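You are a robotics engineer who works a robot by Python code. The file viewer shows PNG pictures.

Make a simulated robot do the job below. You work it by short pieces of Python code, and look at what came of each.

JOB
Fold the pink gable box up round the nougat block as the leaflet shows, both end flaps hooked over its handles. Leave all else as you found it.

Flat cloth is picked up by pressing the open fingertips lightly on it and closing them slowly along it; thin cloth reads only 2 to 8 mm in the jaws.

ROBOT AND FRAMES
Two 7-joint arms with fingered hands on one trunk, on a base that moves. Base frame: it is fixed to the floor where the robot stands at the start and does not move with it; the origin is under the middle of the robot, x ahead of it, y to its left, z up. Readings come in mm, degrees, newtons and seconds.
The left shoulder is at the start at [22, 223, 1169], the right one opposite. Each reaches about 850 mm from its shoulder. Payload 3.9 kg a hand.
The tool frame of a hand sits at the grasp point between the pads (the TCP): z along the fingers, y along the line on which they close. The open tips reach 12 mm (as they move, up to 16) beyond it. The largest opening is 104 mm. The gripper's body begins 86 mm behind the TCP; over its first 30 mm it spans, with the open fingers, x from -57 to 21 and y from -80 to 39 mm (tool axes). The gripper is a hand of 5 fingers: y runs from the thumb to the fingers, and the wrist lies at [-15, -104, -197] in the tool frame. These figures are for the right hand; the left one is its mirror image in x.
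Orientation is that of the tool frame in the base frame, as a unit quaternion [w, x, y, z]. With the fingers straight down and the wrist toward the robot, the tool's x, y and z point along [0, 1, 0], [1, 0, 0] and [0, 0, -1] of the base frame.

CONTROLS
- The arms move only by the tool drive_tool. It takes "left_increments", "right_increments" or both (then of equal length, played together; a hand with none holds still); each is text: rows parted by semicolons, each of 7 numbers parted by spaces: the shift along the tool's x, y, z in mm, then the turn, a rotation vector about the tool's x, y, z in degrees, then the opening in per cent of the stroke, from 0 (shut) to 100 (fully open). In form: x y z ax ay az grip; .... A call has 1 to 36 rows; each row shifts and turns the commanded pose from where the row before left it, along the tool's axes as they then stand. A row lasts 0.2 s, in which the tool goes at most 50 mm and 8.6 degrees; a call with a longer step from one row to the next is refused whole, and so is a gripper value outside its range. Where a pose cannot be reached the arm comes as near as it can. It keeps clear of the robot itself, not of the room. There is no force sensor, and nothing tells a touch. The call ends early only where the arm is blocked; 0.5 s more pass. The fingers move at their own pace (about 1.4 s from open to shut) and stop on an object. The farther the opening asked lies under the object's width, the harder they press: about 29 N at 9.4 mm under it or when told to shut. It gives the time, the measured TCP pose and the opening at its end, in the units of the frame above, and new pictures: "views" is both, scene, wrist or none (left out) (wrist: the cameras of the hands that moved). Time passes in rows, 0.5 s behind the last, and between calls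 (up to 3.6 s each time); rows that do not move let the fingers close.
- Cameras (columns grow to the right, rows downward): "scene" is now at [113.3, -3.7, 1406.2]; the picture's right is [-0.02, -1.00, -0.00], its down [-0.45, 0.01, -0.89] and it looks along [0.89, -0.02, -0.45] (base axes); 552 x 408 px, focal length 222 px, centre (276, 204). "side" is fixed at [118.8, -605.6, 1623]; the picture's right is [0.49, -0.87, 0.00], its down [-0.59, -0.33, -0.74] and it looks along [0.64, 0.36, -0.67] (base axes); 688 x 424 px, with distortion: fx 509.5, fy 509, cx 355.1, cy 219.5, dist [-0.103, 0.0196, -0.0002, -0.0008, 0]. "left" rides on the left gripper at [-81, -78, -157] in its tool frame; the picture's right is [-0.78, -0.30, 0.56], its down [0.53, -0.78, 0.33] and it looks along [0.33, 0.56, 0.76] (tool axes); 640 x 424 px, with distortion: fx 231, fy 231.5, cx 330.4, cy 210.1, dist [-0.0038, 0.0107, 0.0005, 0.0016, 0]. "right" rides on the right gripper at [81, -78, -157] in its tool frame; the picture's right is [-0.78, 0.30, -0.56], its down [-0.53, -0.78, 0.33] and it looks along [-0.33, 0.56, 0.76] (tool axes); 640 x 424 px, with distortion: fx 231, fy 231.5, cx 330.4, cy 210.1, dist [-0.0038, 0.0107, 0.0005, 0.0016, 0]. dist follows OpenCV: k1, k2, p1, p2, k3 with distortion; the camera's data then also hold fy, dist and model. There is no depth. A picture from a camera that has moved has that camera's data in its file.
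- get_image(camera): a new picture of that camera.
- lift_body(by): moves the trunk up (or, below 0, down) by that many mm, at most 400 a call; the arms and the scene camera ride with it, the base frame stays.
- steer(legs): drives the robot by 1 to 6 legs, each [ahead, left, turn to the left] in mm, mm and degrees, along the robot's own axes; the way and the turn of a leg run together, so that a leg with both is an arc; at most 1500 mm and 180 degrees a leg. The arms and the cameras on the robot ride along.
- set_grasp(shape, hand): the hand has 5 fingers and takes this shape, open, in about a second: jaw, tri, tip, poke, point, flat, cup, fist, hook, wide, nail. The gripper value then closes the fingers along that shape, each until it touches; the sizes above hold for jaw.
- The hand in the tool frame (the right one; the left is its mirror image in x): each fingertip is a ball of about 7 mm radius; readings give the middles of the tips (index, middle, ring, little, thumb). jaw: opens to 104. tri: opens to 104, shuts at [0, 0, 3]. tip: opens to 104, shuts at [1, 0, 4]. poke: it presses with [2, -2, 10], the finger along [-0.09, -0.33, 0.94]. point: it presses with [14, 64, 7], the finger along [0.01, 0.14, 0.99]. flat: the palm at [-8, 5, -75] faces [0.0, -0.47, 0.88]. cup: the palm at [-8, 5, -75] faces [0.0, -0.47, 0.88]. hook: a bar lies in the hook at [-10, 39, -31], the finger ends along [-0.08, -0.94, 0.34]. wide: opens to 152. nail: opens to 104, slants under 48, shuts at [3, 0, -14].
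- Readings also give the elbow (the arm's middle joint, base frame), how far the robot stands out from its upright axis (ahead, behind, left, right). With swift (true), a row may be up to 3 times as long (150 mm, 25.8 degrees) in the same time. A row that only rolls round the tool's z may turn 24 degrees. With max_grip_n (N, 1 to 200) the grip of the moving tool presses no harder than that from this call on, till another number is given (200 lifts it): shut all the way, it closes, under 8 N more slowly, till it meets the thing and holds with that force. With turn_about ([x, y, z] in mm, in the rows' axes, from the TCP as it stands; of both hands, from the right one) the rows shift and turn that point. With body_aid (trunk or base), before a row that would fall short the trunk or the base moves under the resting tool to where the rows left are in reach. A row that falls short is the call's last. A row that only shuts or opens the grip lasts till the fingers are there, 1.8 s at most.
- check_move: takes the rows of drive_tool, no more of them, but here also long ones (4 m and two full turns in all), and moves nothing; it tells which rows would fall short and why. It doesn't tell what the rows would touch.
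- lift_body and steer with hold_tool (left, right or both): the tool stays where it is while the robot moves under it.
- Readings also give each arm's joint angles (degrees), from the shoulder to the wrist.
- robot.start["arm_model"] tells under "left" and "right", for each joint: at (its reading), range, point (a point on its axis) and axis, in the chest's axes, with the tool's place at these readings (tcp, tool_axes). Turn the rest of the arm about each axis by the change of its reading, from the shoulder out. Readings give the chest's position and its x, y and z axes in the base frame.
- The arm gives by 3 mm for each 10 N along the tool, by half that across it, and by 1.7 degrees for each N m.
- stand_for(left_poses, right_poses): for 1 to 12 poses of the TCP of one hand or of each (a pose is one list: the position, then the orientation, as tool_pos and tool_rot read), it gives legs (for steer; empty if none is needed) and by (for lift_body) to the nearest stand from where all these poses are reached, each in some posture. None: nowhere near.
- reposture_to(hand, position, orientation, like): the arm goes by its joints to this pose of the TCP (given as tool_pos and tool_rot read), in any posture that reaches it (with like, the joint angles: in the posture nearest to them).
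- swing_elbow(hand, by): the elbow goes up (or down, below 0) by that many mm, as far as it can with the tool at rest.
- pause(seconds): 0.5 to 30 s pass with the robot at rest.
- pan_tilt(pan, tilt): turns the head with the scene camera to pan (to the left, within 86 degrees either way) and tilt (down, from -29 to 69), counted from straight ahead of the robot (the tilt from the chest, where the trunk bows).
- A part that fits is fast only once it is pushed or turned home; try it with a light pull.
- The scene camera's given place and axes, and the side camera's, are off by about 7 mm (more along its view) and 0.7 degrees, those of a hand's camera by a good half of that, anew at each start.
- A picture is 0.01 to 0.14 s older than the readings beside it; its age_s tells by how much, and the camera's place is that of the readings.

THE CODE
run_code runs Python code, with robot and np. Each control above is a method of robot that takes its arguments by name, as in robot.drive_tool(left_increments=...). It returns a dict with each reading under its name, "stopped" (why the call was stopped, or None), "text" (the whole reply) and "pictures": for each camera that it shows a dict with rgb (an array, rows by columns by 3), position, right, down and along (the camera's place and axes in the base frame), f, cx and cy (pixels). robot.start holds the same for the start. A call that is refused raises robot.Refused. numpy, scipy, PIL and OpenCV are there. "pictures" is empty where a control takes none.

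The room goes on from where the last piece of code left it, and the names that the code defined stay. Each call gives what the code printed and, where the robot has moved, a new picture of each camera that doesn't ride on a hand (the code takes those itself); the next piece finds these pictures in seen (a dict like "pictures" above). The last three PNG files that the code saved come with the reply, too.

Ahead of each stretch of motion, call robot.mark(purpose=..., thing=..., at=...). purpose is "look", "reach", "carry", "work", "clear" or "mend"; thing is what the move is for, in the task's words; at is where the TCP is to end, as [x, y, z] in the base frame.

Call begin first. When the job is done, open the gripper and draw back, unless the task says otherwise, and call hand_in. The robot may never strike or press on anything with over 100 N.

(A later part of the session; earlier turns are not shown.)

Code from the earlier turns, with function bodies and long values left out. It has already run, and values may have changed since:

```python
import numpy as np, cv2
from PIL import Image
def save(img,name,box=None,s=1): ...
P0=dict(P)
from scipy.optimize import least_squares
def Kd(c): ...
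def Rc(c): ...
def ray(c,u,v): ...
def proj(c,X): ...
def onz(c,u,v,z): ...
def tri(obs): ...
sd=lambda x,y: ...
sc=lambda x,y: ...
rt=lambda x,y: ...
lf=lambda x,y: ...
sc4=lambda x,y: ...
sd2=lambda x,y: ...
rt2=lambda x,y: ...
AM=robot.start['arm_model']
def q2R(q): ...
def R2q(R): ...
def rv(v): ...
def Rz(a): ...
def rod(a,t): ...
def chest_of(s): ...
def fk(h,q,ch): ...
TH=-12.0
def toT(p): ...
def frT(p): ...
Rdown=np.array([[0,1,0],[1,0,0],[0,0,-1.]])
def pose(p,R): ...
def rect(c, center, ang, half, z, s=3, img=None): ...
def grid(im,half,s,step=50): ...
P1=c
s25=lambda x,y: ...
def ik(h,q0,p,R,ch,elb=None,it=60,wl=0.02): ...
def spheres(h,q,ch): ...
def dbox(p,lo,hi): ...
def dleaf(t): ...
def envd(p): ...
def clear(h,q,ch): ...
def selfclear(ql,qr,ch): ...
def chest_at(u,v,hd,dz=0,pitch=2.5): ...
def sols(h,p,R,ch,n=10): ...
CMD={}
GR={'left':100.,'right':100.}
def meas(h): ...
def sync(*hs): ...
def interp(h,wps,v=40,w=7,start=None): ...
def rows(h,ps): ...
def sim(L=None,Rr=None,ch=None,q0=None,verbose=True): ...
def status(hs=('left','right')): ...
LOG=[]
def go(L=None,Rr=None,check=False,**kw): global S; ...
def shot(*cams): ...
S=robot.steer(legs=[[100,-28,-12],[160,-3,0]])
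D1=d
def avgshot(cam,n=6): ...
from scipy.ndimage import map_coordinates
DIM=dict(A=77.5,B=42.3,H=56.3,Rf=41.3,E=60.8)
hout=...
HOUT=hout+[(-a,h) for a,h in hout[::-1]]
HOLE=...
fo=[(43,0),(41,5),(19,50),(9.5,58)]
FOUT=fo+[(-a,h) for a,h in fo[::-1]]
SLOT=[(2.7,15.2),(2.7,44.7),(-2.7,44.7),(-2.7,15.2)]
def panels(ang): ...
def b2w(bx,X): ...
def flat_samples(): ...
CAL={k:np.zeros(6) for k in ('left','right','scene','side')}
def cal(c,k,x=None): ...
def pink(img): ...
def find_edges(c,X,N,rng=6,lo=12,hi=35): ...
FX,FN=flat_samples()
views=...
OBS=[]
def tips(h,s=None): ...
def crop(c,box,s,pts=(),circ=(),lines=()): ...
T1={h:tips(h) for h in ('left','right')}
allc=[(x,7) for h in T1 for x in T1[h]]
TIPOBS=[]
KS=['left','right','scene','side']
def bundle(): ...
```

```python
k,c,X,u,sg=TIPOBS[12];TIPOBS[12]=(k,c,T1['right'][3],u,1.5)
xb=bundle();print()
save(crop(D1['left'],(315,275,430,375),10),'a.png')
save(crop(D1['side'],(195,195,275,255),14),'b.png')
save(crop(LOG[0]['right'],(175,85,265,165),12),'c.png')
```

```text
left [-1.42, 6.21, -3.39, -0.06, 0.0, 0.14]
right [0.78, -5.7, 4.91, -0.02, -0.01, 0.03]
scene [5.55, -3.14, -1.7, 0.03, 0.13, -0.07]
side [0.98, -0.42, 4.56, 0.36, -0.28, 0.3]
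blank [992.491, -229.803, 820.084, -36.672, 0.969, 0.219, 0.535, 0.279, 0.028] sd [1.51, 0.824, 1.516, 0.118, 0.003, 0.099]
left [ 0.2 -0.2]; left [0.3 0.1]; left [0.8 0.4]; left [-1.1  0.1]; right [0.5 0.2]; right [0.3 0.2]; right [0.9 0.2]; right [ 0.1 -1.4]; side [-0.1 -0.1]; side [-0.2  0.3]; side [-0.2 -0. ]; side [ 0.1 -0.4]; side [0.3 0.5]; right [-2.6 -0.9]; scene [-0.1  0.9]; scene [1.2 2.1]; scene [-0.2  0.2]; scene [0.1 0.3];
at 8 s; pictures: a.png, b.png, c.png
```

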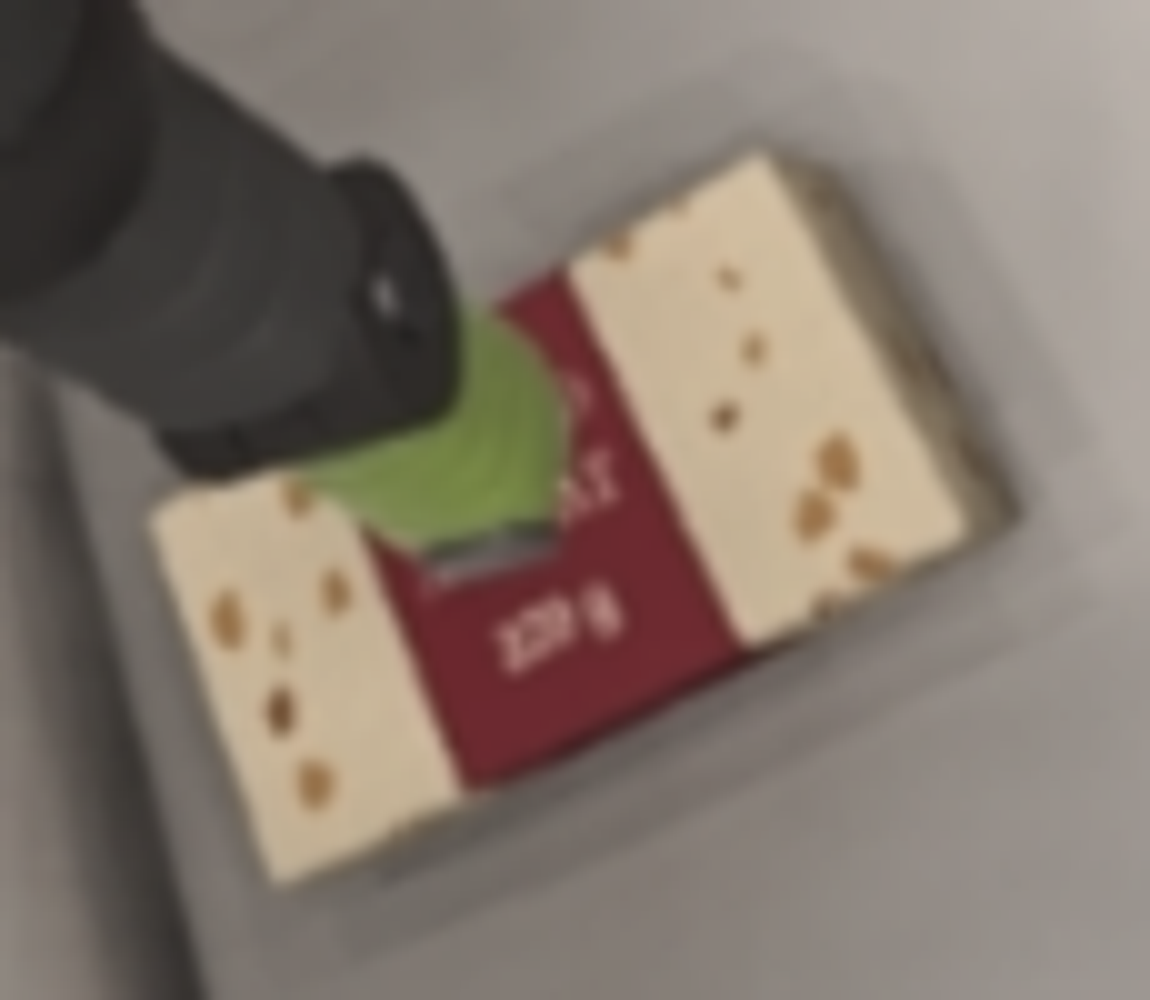

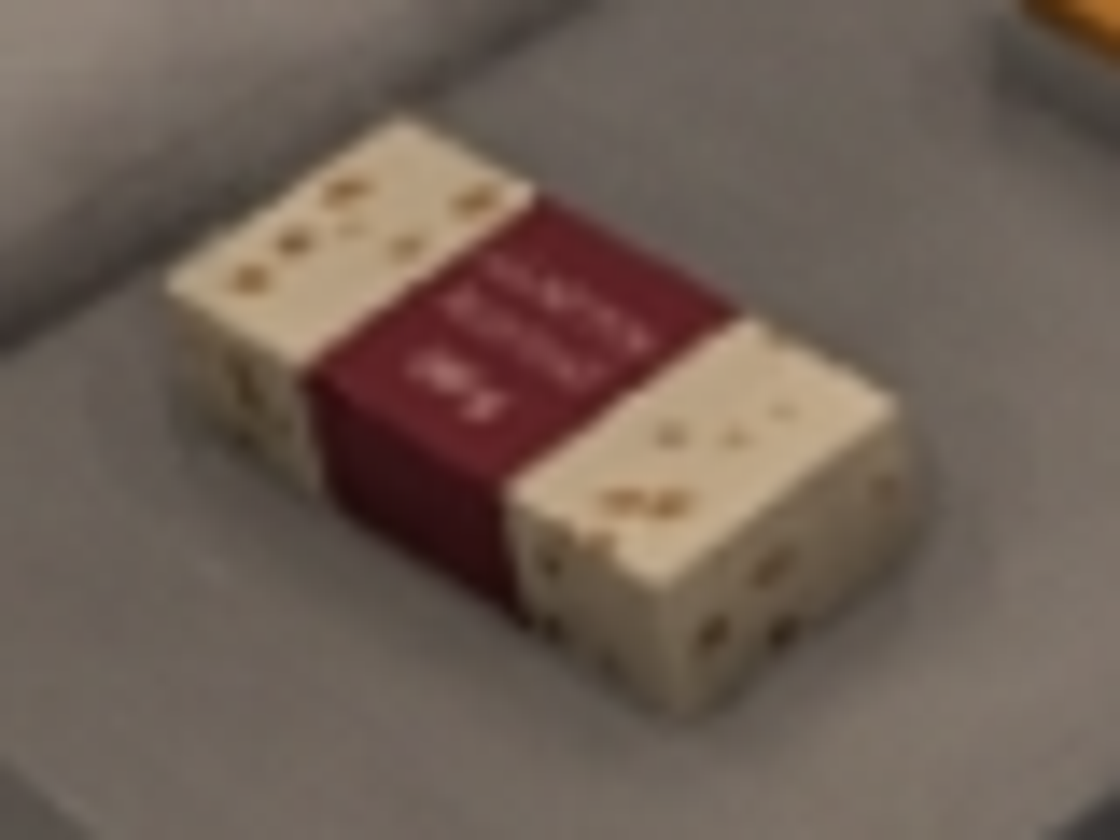

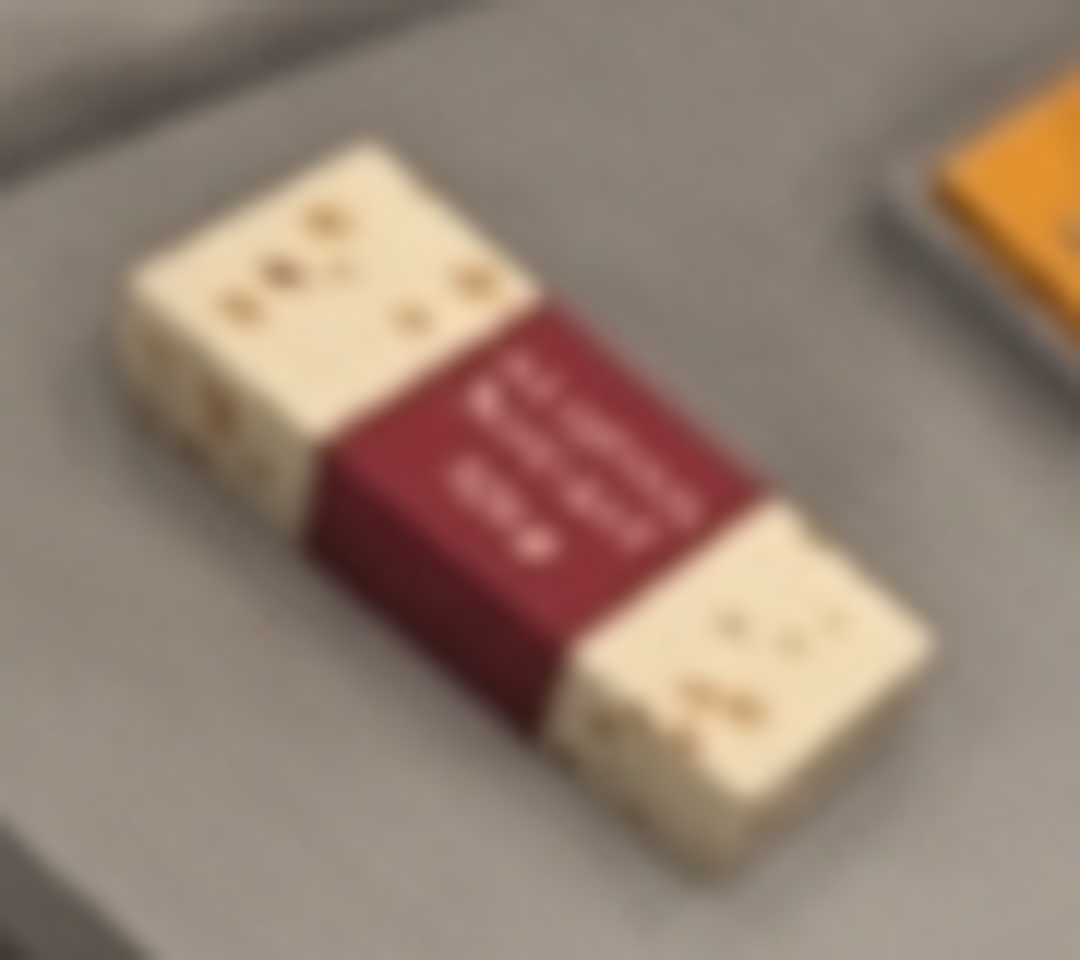

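```python
cl=cal(D1['left'],'left');cs=cal(D1['side'],'side');cr=cal(LOG[0]['right'],'right');cr1=cal(D1['right'],'right');csc=cal(D1['scene'],'scene')
A_=lambda x,y:(cl,315+x/10,275+y/10);B_=lambda x,y:(cs,195+x/14,195+y/14);C_=lambda x,y:(cr,175+x/12,85+y/12)
NG={}
for k,o in {'nl':[A_(275,888),B_(163,283),C_(125,280)],'fl':[A_(148,512),B_(403,113),C_(370,135)],'fr':[A_(765,148),B_(900,405),C_(942,640)],'nr':[A_(970,530),B_(660,588),C_(740,803)],'bot':[A_(1022,522),B_(682,722),C_(712,885)],'spot':[A_(281,710),B_(292,243),C_(282,273)],'spot2':[A_(725,416),B_(670,435),C_(733,625)]}.items():
    X,e=tri(o);NG[k]=X;print(k,X,toT(X),e)
ctr=np.mean([NG[k] for k in ('nl','fl','fr','nr')],0);ax=(NG['nl']+NG['fl']-NG['nr']-NG['fr'])/2
print(ctr,np.linalg.norm(ax),np.degrees(np.arctan2(ax[1],ax[0]))-90,np.linalg.norm(NG['fl']+NG['fr']-NG['nl']-NG['nr'])/2)
z=819
print('table corners',toT(onz(cl,694/2,840/2,z)),toT(onz(cl,558/2,302/2,z)),toT(onz(cl,1100/2,745/2,z)),toT(onz(cr1,338/2,3/2,z)),toT(onz(cr1,740/2,335/2,z)))
print('tray',[toT(onz(cl,x/2,y/2,z+22)) for x,y in [(880,492),(1020,422),(1210,628),(1012,690)]])
print('rack',[toT(onz(cr1,x/2,y/2,z+5)) for x,y in [(18,218),(155,290),(350,137)]])
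print('leaf TL',tri([(csc,851/2.5,346/2.5),(cr1,712/2,440/2),(cal(P0['side'],'side'),407,189)]), 'foot',toT(onz(cl,588,95.5,z)),'BL',toT(onz(cr1,460/2,675/2,z)),'brown',toT(onz(cl,1095/2,8/2,z)))
print(toT(tri([(csc,851/2.5,346/2.5),(cr1,712/2,440/2),(cal(P0['side'],'side'),407,189)])[0]),toT(tri([(cal(P0['scene'],'scene'),180+1416/4,150+281/4),(cal(P0['side'],'side'),651,331.5),(cal(P0['right'],'right'),1253/2,537/2)])[0]))
print('blank',toT(xb[24:27]))
```

```text
nl [710.6 127.2 850.9] [ 66.3 -34.7 850.9] [array([-0.1,  0.1]), array([ 0.3, -0.3]), array([-0.3,  0.3])]
fl [763.  119.3 852.7] [119.2 -31.6 852.7] [array([-0.4,  0.4]), array([ 0.4, -0.5]), array([-0.2,  0.8])]
fr [746.    0.8 853. ] [ 127.1 -151.1  853. ] [array([-0. ,  0.2]), array([ 0.4, -0.7]), array([-0.4,  0.6])]
nr [694.1   9.5 850.3] [  74.6 -153.3  850.3] [array([-0.4,  0.1]), array([ 0.1, -0.2]), array([-0. ,  0.5])]
bot [693.9   9.3 822.8] [  74.4 -153.5  822.8] [array([ 0.4, -0.1]), array([ 0.5, -0.8]), array([-0.8,  0.5])]
spot [728.  112.9 852.8] [ 86.3 -45.1 852.8] [array([-0.3,  0.5]), array([ 0.6, -0.4]), array([-0.4,  0.5])]
spot2 [721.8  28.3 853. ] [  97.8 -129.2  853. ] [array([-0.1,  0.3]), array([ 0.4, -0.5]), array([-0.4,  0.5])]
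[728.4  64.2 851.7] 119.2794298891075 -8.079425694043266 52.83100613241815
table corners [  1.4   5.2 819. ] [614.4  -6.2 819. ] [  -6.6 -260.   819. ] [616.6  -8.2 819. ] [ 619.3 -652.5  819. ]
tray [array([ 153.5, -239.4,  841. ]), array([ 152. , -333.5,  841. ]), array([  27.5, -330.2,  841. ]), array([  27.1, -239.9,  841. ])]
rack [array([215.8, -62.6, 824. ]), array([ 215.8, -139.1,  824. ]), array([ 458.5, -124.4,  824. ])]
leaf TL (array([ 745.1, -349.8, 1087.4]), [array([-2.1, -0.3]), array([1.8, 3.6]), array([ 1.1, -0.1])]) foot [ 244.3 -494.8  819. ] BL [  54.4 -484.7  819. ] brown [ 420.  -576.3  819. ]
[ 199.2 -494.2 1087.4] [ 178.6 -910.4 1082.4]
blank [ 416.2 -325.4  820.1]
at 8 s; pictures: none, as the robot has not moved
```

```python
ZT=819.
sca=0.969
DIM.update({k:v*sca for k,v in DIM.items()})
HOUT=[(a*sca,h*sca) for a,h in HOUT];HOLE=[(a*sca,h*sca) for a,h in HOLE];FOUT=[(a*sca,h*sca) for a,h in FOUT];SLOT=[(a*sca,h*sca) for a,h in SLOT]
def panels(ang):
    out={};Z=np.array([0,0,1.]);D=DIM
    out['base']=(np.array([-D['B'],0,0.]),np.array([0,1.,0]),np.array([1.,0,0]),[(D['A'],0),(D['A'],2*D['B']),(-D['A'],2*D['B']),(-D['A'],0)],None)
    for k,s in (('near',-1),('far',1)):
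        o=np.array([s*D['B'],0,0.]);e=np.array([0,1.,0]);n=np.array([s,0,0.]);w=74.3
        for nm,Ln,t in zip(('wall','roof','handle'),(D['H'],D['Rf'],0),ang.get(k,(0,0,0))):
            dd=n*np.cos(np.radians(t))+Z*np.sin(np.radians(t))
            out[k+nm]=(o,e,dd,HOUT if nm=='handle' else [(w,0),(w,Ln),(-w,Ln),(-w,0)],HOLE if nm=='handle' else None);o=o+Ln*dd
    for k,s in (('right',-1),('left',1)):
        o=np.array([0,s*D['A'],0.]);e=np.array([1.,0,0]);n=np.array([0,s,0.]);w=41.7
        for nm,Ln,t in zip(('wall','flap'),(D['E'],0),ang.get(k,(0,0))):
            dd=n*np.cos(np.radians(t))+Z*np.sin(np.radians(t))
            out[k+nm]=(o,e,dd,FOUT if nm=='flap' else [(w,0),(w,Ln),(-w,Ln),(-w,0)],SLOT if nm=='flap' else None);o=o+Ln*dd
    return out
FX,FN=flat_samples()
BX=np.array(xb[24:28])
def dleaf(t):
    tr=np.array([[48,819],[190,1088],[205,1088],[70,830],[246,826],[246,819]],np.float32)
    d=max(0,-cv2.pointPolygonTest(tr,(float(t[0]+0.055*np.clip(-t[1]-490,0,420)),float(t[2])),True))
    return np.hypot(d,max(0,t[1]+484+8*np.clip((t[2]-819)/270,0,1),-920-t[1]))
def envd(p):
    t=toT(p)
    return {'lwall':8-t[1],'bwall':620-t[0],'table':dbox(t,[-5,-1150,775],[625,5,ZT]),'leaf':dleaf(t),'tray':dbox(t,[24,-335,800],[156,-237,845]),'rack':min(dbox(t,[215,-139,800],[462,-50,848]),dbox(t,[260,-112,800],[430,-72,878]))}
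print(DIM)
Rn=Rz(-8.1)@Rdown; pn=np.array([728.4,64.2,845])-Rz(-8.1)@np.array([0,4,0])
L=interp('left',[(pn+[0,-12,75],Rn,85),(pn+[0,0,30],Rn,85,2),(pn,Rn,85,2)])
pr,Rr_=CMD['right']
Rp=interp('right',[(pr+Rz(TH)@np.array([0,25,25]),Rr_,100,5)])
sim(L,Rp);go(L,Rp,check=True)
```

```text
{'A': 75.0975, 'B': 40.988699999999994, 'H': 54.5547, 'Rf': 40.01969999999999, 'E': 58.9152}
 sim left min clear (6, 'upper', 'lwall') row 5 ikerr 0 q [  4.    8.9  -3.7 113.2   3.  -79.6  10.6] elbT [-286.5  -54.6  927.5]
 sim right min clear (81, 'hand', 'leaf') row 0 ikerr 0 q [  79.7   31.6  -59.1  113.2 -126.2  105.2 -114.4] elbT [ -44.4 -707.4 1207.1]
 sim self (124, 'cam', 'cam', 0)
every row is in reach
left fingertips at the last pose, as now bent (base frame): [[783.0, 47.0, 843.0], [787.0, 63.0, 842.0], [790.0, 80.0, 846.0], [789.0, 95.0, 865.0], [668.0, 69.0, 844.0]]
right fingertips at the last pose, as now bent (base frame): [[746.0, -279.0, 1143.0], [744.0, -296.0, 1142.0], [740.0, -313.0, 1146.0], [735.0, -327.0, 1165.0], [630.0, -260.0, 1144.0]]
at 8 s; pictures: scene, side
```

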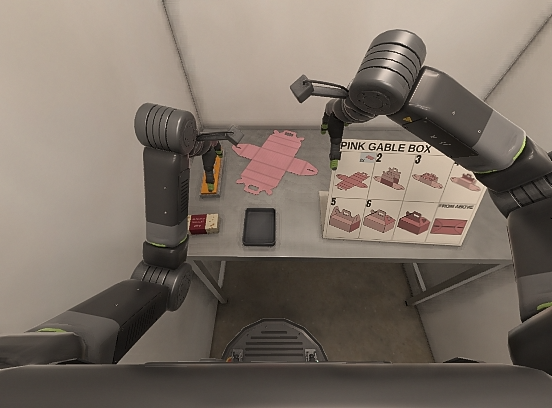

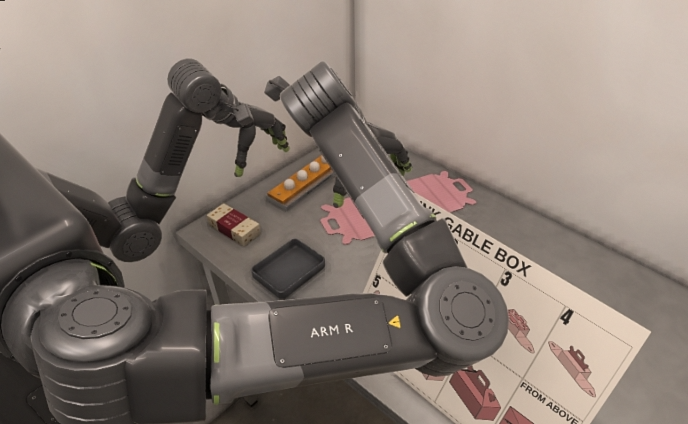

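```python
def ori(yaw,lean=0,pitch=0):
    # yaw: heading of the closing axis; lean>0: wrist goes to the left; pitch>0: fingers point forward (wrist back)
    return Rz(yaw)@rv([-lean,0,0])@rv([0,-pitch,0])@Rdown
Rn=ori(-8.1,-10); pn=np.array([728.4,64.2,843])-Rz(-8.1)@np.array([0,5,0])
L=interp('left',[(pn+[0,-10,70],Rn,85,4),(pn+[0,0,45],Rn,85,1)])
sim(L+interp('left',[(pn,Rn,85,2)],start=L[-1][:2]),Rp)
robot.mark(purpose="reach",thing="nougat block",at=pn.tolist())
go(L,Rp)
d=shot()
def balls(): return [(x,7) for h in ('left','right') for x in tips(h)]
nl=[([NG[k] for k in ('nl','fl','fr','nr','nl')],(255,0,0))]
save(crop(cal(d['left'],'left'),(200,100,520,424),3,circ=balls(),lines=nl),'a.png')
```

```text
sim left min clear (-5, 'upper', 'lwall') row 4 ikerr 0 q [  5.9  11.6 -12.7 112.3  -7.  -82.4  15.1] elbT [-276.4  -42.3  931.1]
 sim right min clear (81, 'hand', 'leaf') row 0 ikerr 0 q [  79.7   31.6  -59.1  113.2 -126.2  105.2 -114.4] elbT [ -44.4 -707.4 1207.1]
 sim self (123, 'cam', 'cam', 0)
t 9.0 stopped stopped in row 4 (left hand): the arm was blocked; the commanded pose is now the measured one chest [224.8, -67.5, 1248.0] base [252.0, -70.9, -12.2]
left T [ 122.5 -145.8  980. ] err [ 14.8 -52.3  92. ] rerr [-5.7  1.  -2.5] open 89.7 q [26.0, 12.4, -17.4, 118.9, 4.3, -105.8, 19.6] elbT [-171.3  -40.6  970.4] (-9, 'upper', 'lwall')
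right T [ 127.1 -445.5 1130. ] err [ -5.  -13.7 -15.7] rerr [0. 0. 0.] open 103.7 q [78.5, 35.1, -60.4, 115.5, -126.2, 102.6, -114.2] elbT [ -55.4 -723.5 1203.2] (89, 'hand', 'leaf')
t: 9.0
left_tool_pos: [742.5, 6.9, 980.0]
left_tool_rot: [-0.024, 0.769, 0.638, 0.028]
left_opening: 89.7
left_shape: jaw
left_fingertips: [[-6.8, 44.8, 6.7], [11.3, 51.9, 4.4], [27.5, 52.3, 0.3], [43.4, 50.6, -16.1], [-0.1, -36.5, 5.0]]
left_joint angles: [26.0, 12.4, -17.4, 118.9, 4.3, -105.8, 19.6]
left_elbow: [477.0, 170.9, 970.4]
right_tool_pos: [684.7, -287.2, 1130.0]
right_tool_rot: [-0.001, 0.778, 0.628, -0.001]
right_opening: 103.7
right_shape: jaw
right_fingertips: [[6.1, 58.4, 2.8], [-11.1, 59.0, 3.9], [-27.5, 60.1, -0.2], [-43.6, 57.2, -19.5], [-0.1, -58.7, 2.1]]
right_joint angles: [78.5, 35.1, -60.4, 115.5, -126.2, 102.6, -114.2]
right_elbow: [448.4, -521.2, 1203.2]
left joints allow a turn about the tool's z of: [220.0, -50.0]
right joints allow a turn about the tool's z of: [300.0, -50.0]
trunk travel left (down, up): [-363.0, 29.0]
robot x, y, heading: [252.0, -70.9, -12.2]
stands out: [544.0, 324.0, 352.0, 472.0]
chest position: [224.8, -67.5, 1248.0]
chest axes: [[0.9776, -0.2105, -0.0049], [0.2105, 0.9776, 0.0002], [0.0048, -0.0013, 1.0]]
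head pan, tilt: [-0.1, 53.9]
stopped in row 4 (left hand): the arm was blocked; the commanded pose is now the measured one
at 9 s; pictures: scene, side, a.png
```

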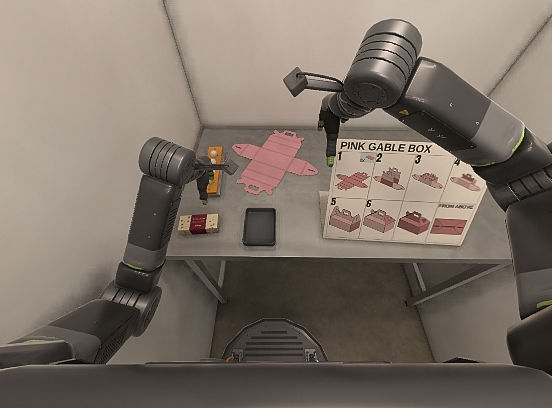

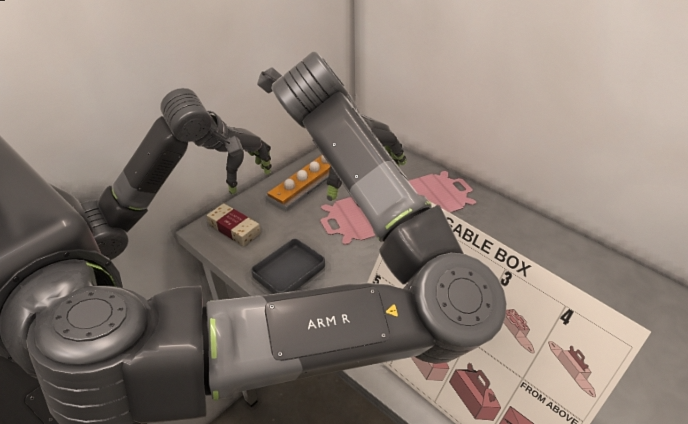

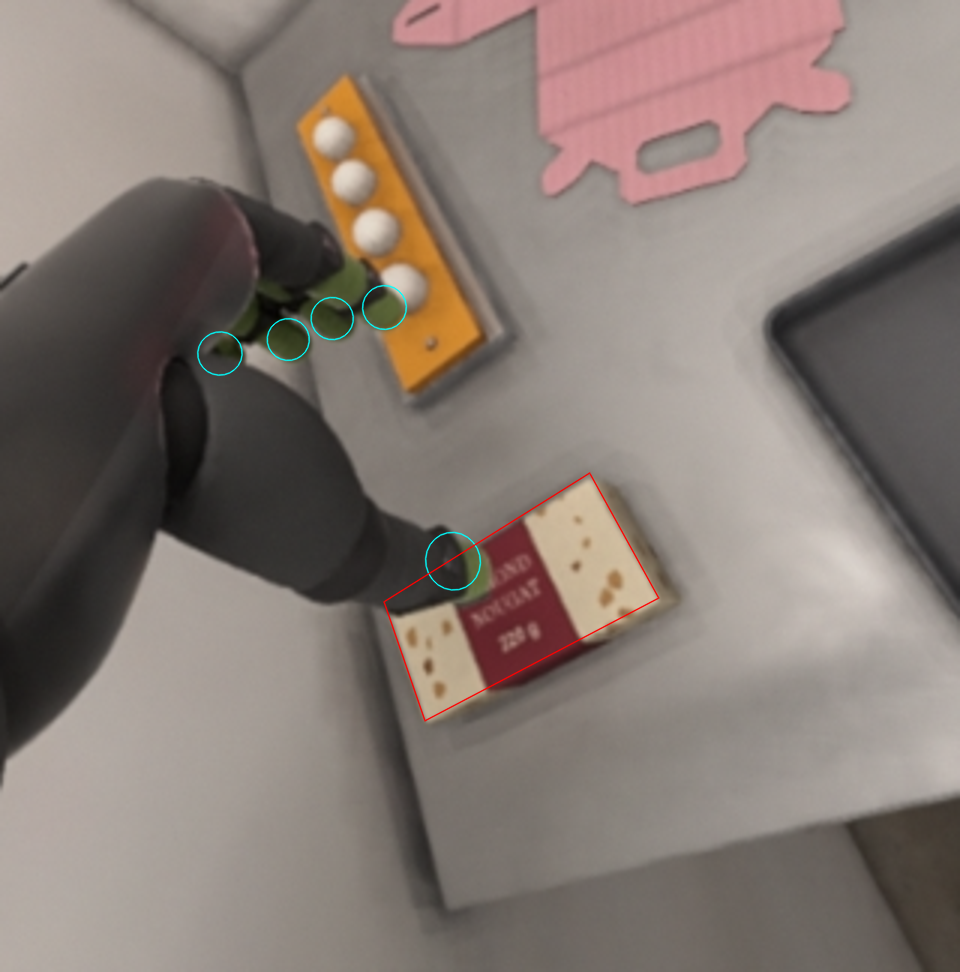

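```python
sync();GR['left']=86
def swivel(h,q,ch):
    _,_,P_,_=fk(h,q,ch);s,e,w=P_[1],P_[3],P_[5];n=(w-s)/np.linalg.norm(w-s)
    dn=np.array([0,0,-1.]);dn-=n*(n@dn);dn/=np.linalg.norm(dn);o=np.cross(n,dn)*(1 if h=='left' else -1)
    return np.degrees(np.arctan2((e-s)@o,(e-s)@dn))
ch=chest_of(S)
DATA=[('right',[58.3,63.6,-49.7,131.8,-125.3,88.6,-121.7],[76.1,36.6,-59.2,116.3,-127.4,102.0,-115.5],4),
('right',[76.1,36.5,-59.2,116.4,-127.4,102.0,-115.5],[78.5,35.1,-60.4,115.5,-126.2,102.6,-114.2],2),
('left',[33.6,1.1,-11.8,116.1,0.3,-112.3,11.9],[26.0,12.4,-17.4,118.9,4.3,-105.8,19.6],2)]
for h,q0,q1,n in DATA:
    p0,R0,_,_=fk(h,q0,ch);p1,R1,_,_=fk(h,q1,ch);q=np.array(q0)
    for p,R,g in interp(h,[(p1,R1,0,10)],start=(p0,R0)): q,e=ik(h,q,p,R,ch)
    print(h,'swivel0 %.1f real %.1f minnorm %.1f'%(swivel(h,q0,ch),swivel(h,q1,ch),swivel(h,q,ch)),'real-min',np.array(q1)-q)
dd=shot('scene','side')
save(dd['scene']['rgb'],'a.png',(0,100,280,408),4)
print([toT(onz(cal(dd['scene'],'scene'),x/2.5,y/2.5,0)) for x,y in [(527,890),(548,750)]],[toT(onz(cal(LOG[0]['right'],'right'),x/2,y/2,0)) for x,y in [(0,672),(320,455)]],[toT(onz(cal(P0['left'],'left'),x/2,y/2,0)) for x,y in [(970,848),(865,510)]])
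```

```text
right swivel0 72.8 real 67.6 minnorm 64.6 real-min [ 2.6  1.3 -3.3  0.   1.8 -2.1  1.7]
right swivel0 67.6 real 68.6 minnorm 67.4 real-min [ 1.   0.5 -1.3  0.   0.7 -0.8  0.6]
left swivel0 7.3 real 18.7 minnorm 10.0 real-min [ 1.9  7.  -5.2 -0.   6.2  0.2  8.1]
[array([-227. ,   13.5,    0. ]), array([55.8,  9.6,  0. ])] [array([-467.5,   29.4,    0. ]), array([40.4,  3.7,  0. ])] [array([-547.1,   29.8,    0. ]), array([25.2,  4.6,  0. ])]
at 9 s; pictures: a.png
```

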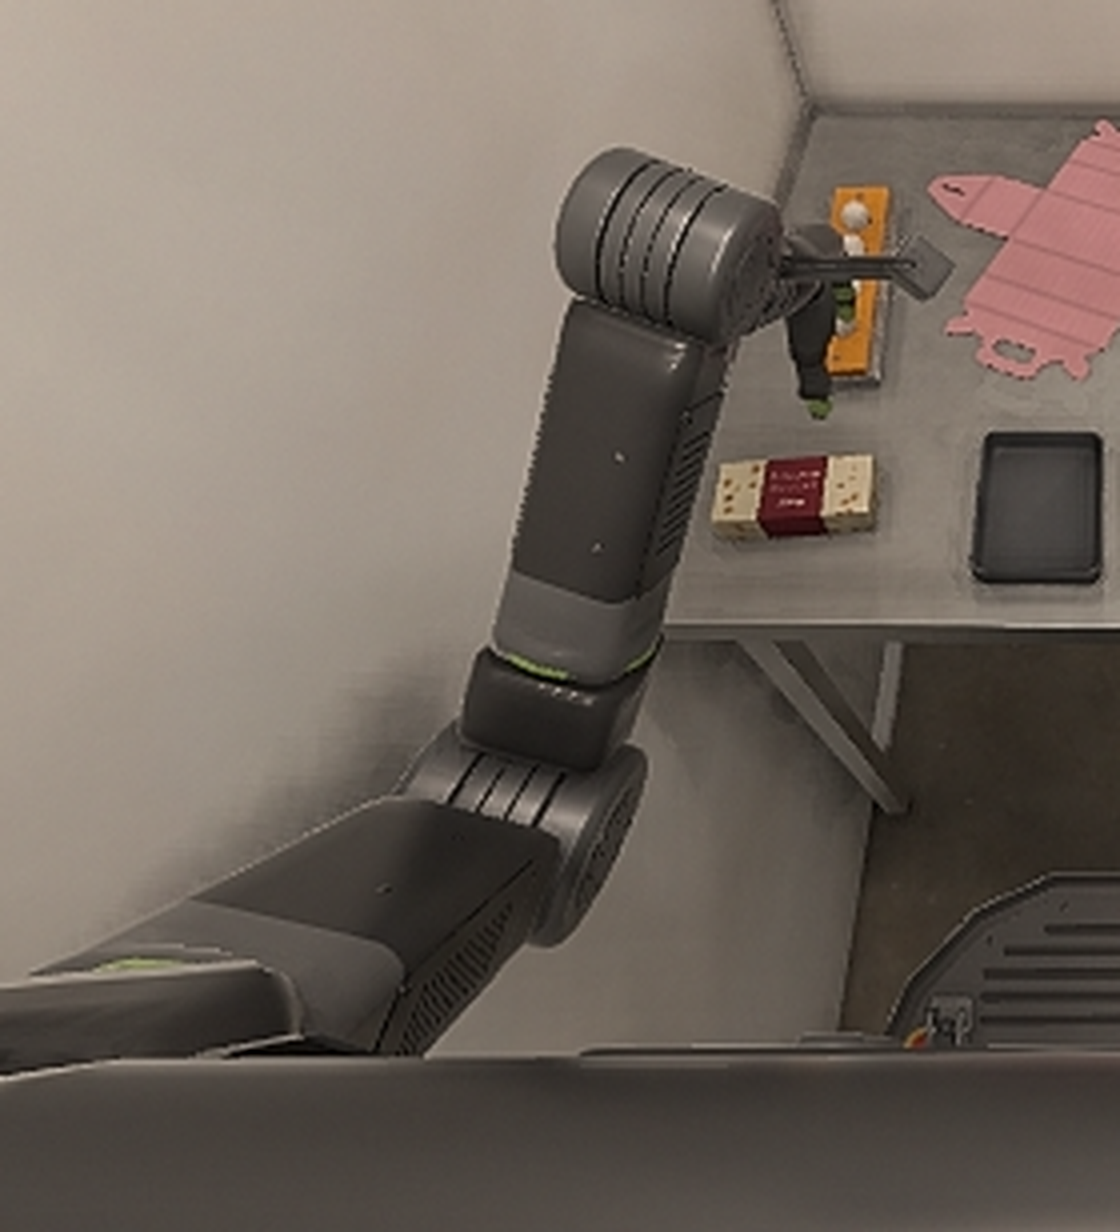

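```python
def envd(p):
    t=toT(p)
    return {'lwall':4-0.035*min(t[0],0)-0.016*max(t[0],0)-t[1],'bwall':620-t[0],'table':dbox(t,[-5,-1150,775],[625,5,ZT]),'leaf':dleaf(t),'tray':dbox(t,[24,-335,800],[156,-237,845]),'rack':min(dbox(t,[215,-139,800],[462,-50,848]),dbox(t,[260,-112,800],[430,-72,878]))}
def nullv(h,q,ch):
    pp,RR,P_,A=fk(h,q,ch);J=np.r_[np.cross(A,pp-P_).T,200*A.T];n=np.linalg.svd(J)[2][-1]
    ds=swivel(h,q+n*.1,ch)-swivel(h,q,ch);return n*np.sign(ds),abs(ds)/.1
for h,q0,q1,n_ in DATA:
    q=(np.array(q0)+np.array(q1))/2;n,ds=nullv(h,q,ch);lo,hi=np.array(AM[h]['range']).T;mid=(lo+hi)/2;hf=(hi-lo)/2;x=(q-mid)/hf
    print(h,'n',np.round(n,2).tolist(),'ds',round(ds,2),'quad',round(-n@(q-mid)*ds,1),'normquad',round(-n@x*ds,3),'cub',round(-n@x**3*ds,3),'zero',round(-n@q*ds,1))
# equilibrium swivel at work poses under the two rules
for h,q0,tt,R in [('left',S['left_joint angles'],[97,-96,843],ori(-8,0)),('left',S['left_joint angles'],[400,-325,845],ori(-36)),('right',S['right_joint angles'],[400,-335,915],ori(-24))]:
  for stand in [(-341,-400),(-125,-380)]:
    c2=chest_at(*stand,0,80,0.3);q,e=ik(h,q0,frT(tt),R,c2,None,100);lo,hi=np.array(AM[h]['range']).T;mid=(lo+hi)/2;hf=(hi-lo)/2
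    if e>2: continue
    for nm,g in (('quad',lambda q:(q-mid)/100),('cub',lambda q:((q-mid)/hf)**3)):
        qq=q.copy()
        for i in range(300):
            n,ds=nullv(h,qq,c2);qq,e=ik(h,qq-n*np.clip(n@g(qq)*20,-2,2),frT(tt),R,c2,None,5)
        print(h,tt,stand,nm,'sw',round(swivel(h,qq,c2)),qq,toT(fk(h,qq,c2)[2][3]),clear(h,qq,c2))
```

```text
right n [0.52, 0.24, -0.65, 0.0, 0.22, -0.35, 0.26] ds 0.48 quad 25.3 normquad 0.179 cub 0.172 zero 5.0
right n [0.48, 0.23, -0.6, 0.0, 0.33, -0.39, 0.3] ds 0.56 quad 41.0 normquad 0.29 cub 0.265 zero 19.2
left n [0.13, 0.5, -0.38, -0.0, 0.49, 0.02, 0.59] ds 0.63 quad 10.9 normquad 0.174 cub 0.1 zero -13.1
left [97, -96, 843] (-341, -400) quad sw 56 [  5.2  44.9 -19.9 112.9  22.6 -67.   37.1] [-276.3   50.7 1015.3] (-92, 'upper', 'lwall')
left [97, -96, 843] (-341, -400) cub sw 77 [ 19.8  59.4 -44.2 112.9  25.  -59.6  55.7] [-242.1   99.  1085.7] (-142, 'upper', 'lwall')
left [97, -96, 843] (-125, -380) quad sw 58 [-47.3  29.3   6.  143.    7.6 -59.4  27.8] [-296.1    6.2 1042.8] (-47, 'upper', 'lwall')
left [97, -96, 843] (-125, -380) cub sw 58 [-47.3  29.1   6.1 143.    7.6 -59.4  27.6] [-296.4    5.5 1042.5] (-46, 'upper', 'lwall')
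left [400, -325, 845] (-125, -380) quad sw 32 [ 30.3  13.9 -38.8  90.2  19.8 -69.5  15.6] [ 74.7 -89.3 979.6] (37, 'upper', 'lwall')
left [400, -325, 845] (-125, -380) cub sw 57 [ 44.1  24.8 -61.9  90.2  29.3 -61.8  33.9] [ 118.6  -34.5 1036.4] (-18, 'upper', 'lwall')
right [400, -335, 915] (-125, -380) quad sw 117 [  94.1   -0.3 -121.1   82.8 -121.9   67.2  -69.5] [ 228.  -582.7 1262.1] (75, 'fore', 'leaf')
right [400, -335, 915] (-125, -380) cub sw 107 [  88.1    2.8 -112.7   82.8 -128.2   73.2  -74. ] [ 228.1 -599.1 1230. ] (59, 'fore', 'leaf')
at 9 s; pictures: none, as the robot has not moved
```

```python
def sim(L=None,Rr=None,ch=None,q0=None,verbose=True,drift=2.0):
    ch=ch or chest_of(S);q={h:np.array(S[h+'_joint angles']) for h in ('left','right')}
    if q0:q.update(q0)
    n=max(len(L or []),len(Rr or []));worst={};ws=(1e9,)
    for i in range(n):
        for h,ps in (('left',L),('right',Rr)):
            if ps and i<len(ps):
                if drift and h=='left' and swivel(h,q[h],ch)<60:
                    nv,ds=nullv(h,q[h],ch);q[h]=q[h]+nv*drift/max(ds,.3)
                q[h],e=ik(h,q[h],ps[i][0],ps[i][1],ch,None,25)
                c_=clear(h,q[h],ch)
                w_=worst.setdefault(h,[(1e9,),0,0])
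                if c_[0]<w_[0][0]:w_[0]=c_;w_[1]=i
                w_[2]=max(w_[2],round(e,1))
        s_=selfclear(q['left'],q['right'],ch)
        if s_[0]<ws[0]:ws=s_+(i,)
    if verbose:
        for h in worst: print(' sim',h,'min clear',worst[h][0],'row',worst[h][1],'ikerr',worst[h][2],'q',q[h],'sw',round(swivel(h,q[h],ch)),'elbT',toT(fk(h,q[h],ch)[2][3]))
        print(' sim self',ws)
    global SIMOK
    SIMOK=min([w_[0][0] for w_ in worst.values()]+[1e9])
    return q
for v in (-470,-520,-570):
  for dr in (0,2):
    c2=chest_at(-341,v,0,80,0.3);q=np.array(S['left_joint angles']);p0,R0,_,_=fk('left',q,c2)
    print(v,dr)
    sim(interp('left',[(pn+[0,-10,70],Rn,85),(pn+[0,0,45],Rn,85,1),(pn,Rn,85,2)],start=(p0,R0)),ch=c2,drift=dr)
```

```text
-470 0
 sim left min clear (42, 'upper', 'lwall') row 4 ikerr 0 q [  0.1  27.5   2.1 110.3  13.5 -73.8   8.1] sw 33 elbT [-296.3  -93.8  959.4]
 sim self (180, 'cam', 'cam', 0)
-470 2
 sim left min clear (-9, 'upper', 'lwall') row 7 ikerr 0 q [  1.1  41.4  -9.3 110.3  18.1 -69.7  23.2] sw 51 elbT [-291.8  -31.8 1001.9]
 sim self (180, 'cam', 'cam', 0)
-520 0
 sim left min clear (55, 'hand', 'lwall') row 7 ikerr 0 q [ -0.6  29.8   8.6 106.   19.6 -70.8   1.5] sw 35 elbT [-299.7 -130.6  966.5]
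 sim self (175, 'cam', 'cam', 0)
-520 2
 sim left min clear (16, 'upper', 'lwall') row 7 ikerr 0 q [ -1.2  46.9  -5.5 106.   25.1 -63.7  20. ] sw 57 elbT [-301.   -57.9 1024. ]
 sim self (175, 'cam', 'cam', 0)
-570 0
 sim left min clear (55, 'hand', 'lwall') row 8 ikerr 0 q [ -0.3  32.1  14.  100.3  25.5 -68.1  -5.4] sw 36 elbT [-298.4 -167.7  974.5]
 sim self (176, 'cam', 'cam', 0)
-570 2
 sim left min clear (51, 'upper', 'lwall') row 8 ikerr 0 q [ -3.   50.2  -1.  100.3  31.9 -58.6  13.9] sw 61 elbT [-307.3  -94.2 1039. ]
 sim self (176, 'cam', 'cam', 0)
at 9 s; pictures: none, as the robot has not moved
```

```python
robot.mark(purpose="mend",thing="left elbow off the wall",at=[700,-188,980])
S=robot.steer(legs=[[0,-200,0]]);sync();status()
S=robot.swing_elbow(hand='left',by=-30);status(['left']);print(swivel('left',S['left_joint angles'],chest_of(S)))
sync()
L=interp('left',[(pn+[0,-10,70],Rn,85),(pn+[0,0,45],Rn,85,1),(pn,Rn,85,2)]);print(len(L))
sim(L);sim(L,drift=0)
```

```text
t 11.2 stopped None chest [182.4, -267.6, 1248.0] base [209.2, -272.5, -11.9]
left T [ 120.9 -348.6  980.8] err [0. 0. 0.] rerr [0. 0. 0.] open 90.1 q [26.0, 12.4, -17.5, 118.9, 4.2, -105.9, 19.6] elbT [-173.2 -240.1  967.7] (119, 'hand', 'leaf')
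right T [ 127.3 -647.7 1130.7] err [0. 0. 0.] rerr [0. 0. 0.] open 103.7 q [78.5, 35.1, -60.4, 115.4, -126.2, 102.6, -114.3] elbT [ -56.5 -925.4 1201.5] (81, 'hand', 'leaf')
t 11.9 stopped None chest [182.5, -267.1, 1248.0] base [209.2, -272.4, -11.9]
left T [ 121.5 -348.4  979.3] err [ 0.6  0.1 -1.5] rerr [0. 0. 0.] open 90.1 q [24.6, 7.6, -13.8, 118.9, 0.1, -106.1, 14.0] elbT [-174.6 -268.1  958.6] (119, 'hand', 'leaf')
12.677990912734977
10
 sim left min clear (50, 'upper', 'lwall') row 7 ikerr 0 q [  1.2  41.1  -0.5 102.7  24.7 -65.8  11.7] sw 49 elbT [-304.5  -90.8 1001.6]
 sim self (177, 'cam', 'cam', 0)
 sim left min clear (55, 'hand', 'lwall') row 7 ikerr 0 q [  3.2  24.9  12.8 102.7  18.2 -72.3  -5.8] sw 27 elbT [-293.7 -164.   954.5]
 sim self (177, 'cam', 'cam', 0)
at 12 s; pictures: scene, side
```

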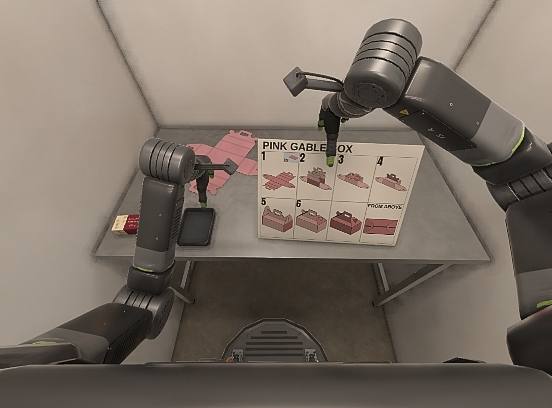

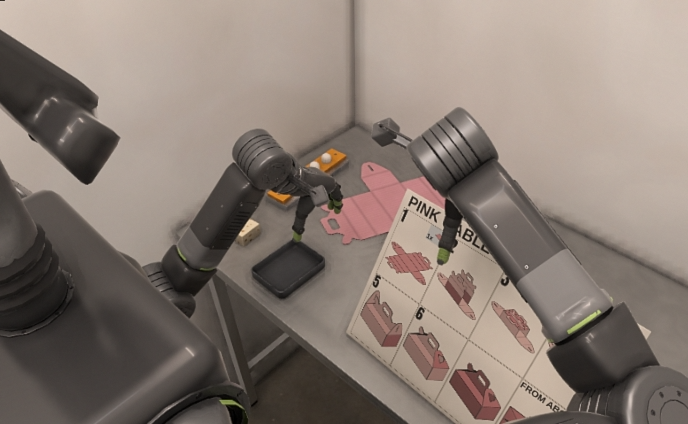

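```python
robot.mark(purpose="reach",thing="nougat block",at=pn.tolist())
qs=sim(L[:6],drift=0);go(L[:6]);print('sw',swivel('left',S['left_joint angles'],chest_of(S)),S['stands out'])
d=shot()
save(crop(cal(d['left'],'left'),(200,100,520,424),3,circ=balls(),lines=nl),'a.png')
sim(L[6:])
```

```text
sim left min clear (98, 'hand', 'lwall') row 5 ikerr 0 q [ 10.   25.3   9.4 113.5  17.2 -88.4  -0.4] sw 24 elbT [-258.9 -163.3  961.1]
 sim self (177, 'cam', 'cam', 0)
t 14.0 stopped None chest [182.5, -264.0, 1248.4] base [209.2, -272.4, -11.9]
left T [ 101.6 -141.9  922.2] err [-0.8  0.2 -0.3] rerr [-0.2  0.2  0.2] open 90.4 q [9.5, 27.8, 7.9, 113.7, 19.0, -87.9, 2.4] elbT [-264.1 -148.5  967.8] (96, 'hand', 'lwall')
sw 27.345552439546406 [544.0, 324.0, 444.0, 471.0]
 sim left min clear (55, 'hand', 'lwall') row 1 ikerr 0 q [  1.8  33.2   5.7 102.9  21.4 -69.3   3.7] sw 38 elbT [-301.9 -122.5  975.6]
 sim self (336, 'upper', 'upper', 0)
at 14 s; pictures: scene, side, a.png
```

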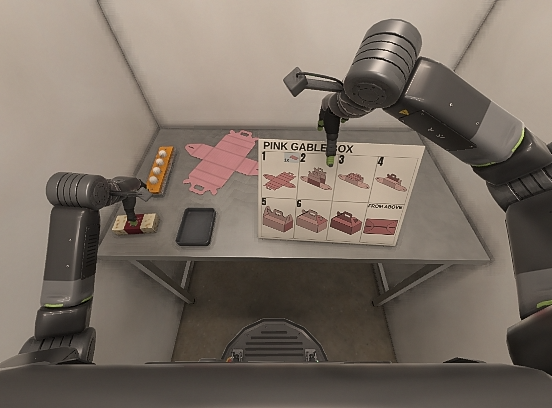

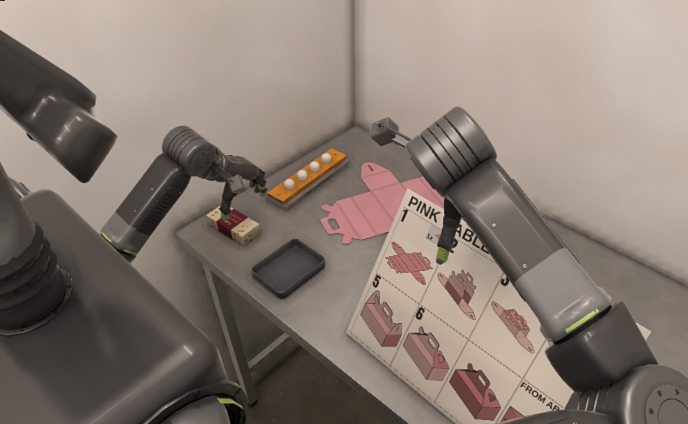

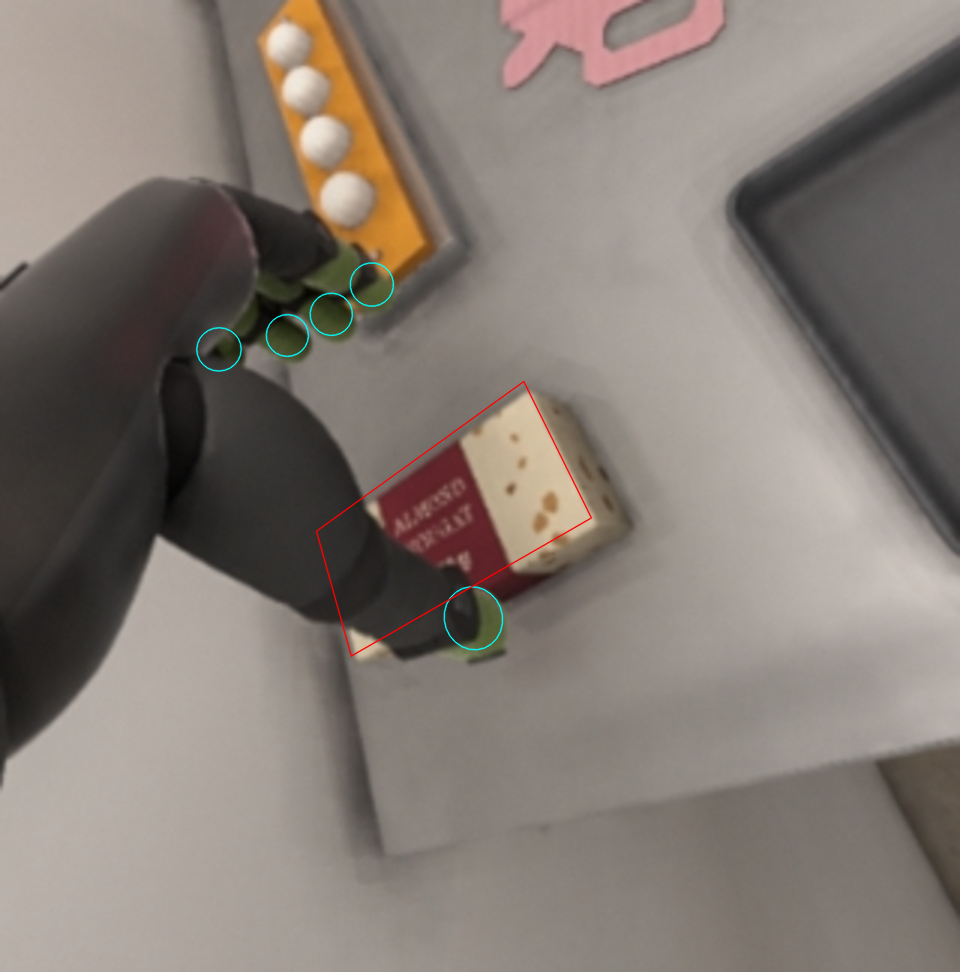

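```python
pn2=pn+Rz(-8)@np.array([-1.5,0,0])
L=interp('left',[(pn2+[0,-5,50],Rn,85,1),(pn2+[0,0,20],Rn,85,1),(pn2,Rn,85,2),(pn2,Rn,20,1)])
go(L,max_grip_n=12)
print(S['left_fingertips'])
d=shot()
save(crop(cal(d['left'],'left'),(200,100,520,424),3,circ=balls(),lines=nl),'a.png')
```

```text
t 20.1 stopped None chest [178.5, -266.2, 1248.7] base [209.2, -272.4, -11.9]
left T [ 93.7 -99.8 859.8] err [-2.3 -1.6 16.8] rerr [0.6 1.9 0.4] open 51.6 q [4.3, 28.5, 10.2, 103.8, 19.6, -76.1, -2.1] elbT [-289.1 -145.5  965.8] (55, 'hand', 'lwall')
[[-5.9, 9.6, 2.7], [10.9, 13.1, 2.5], [27.2, 19.1, -0.6], [42.1, 19.9, -12.2], [5.2, -50.8, 2.7]]
at 22 s; pictures: scene, side, a.png
```

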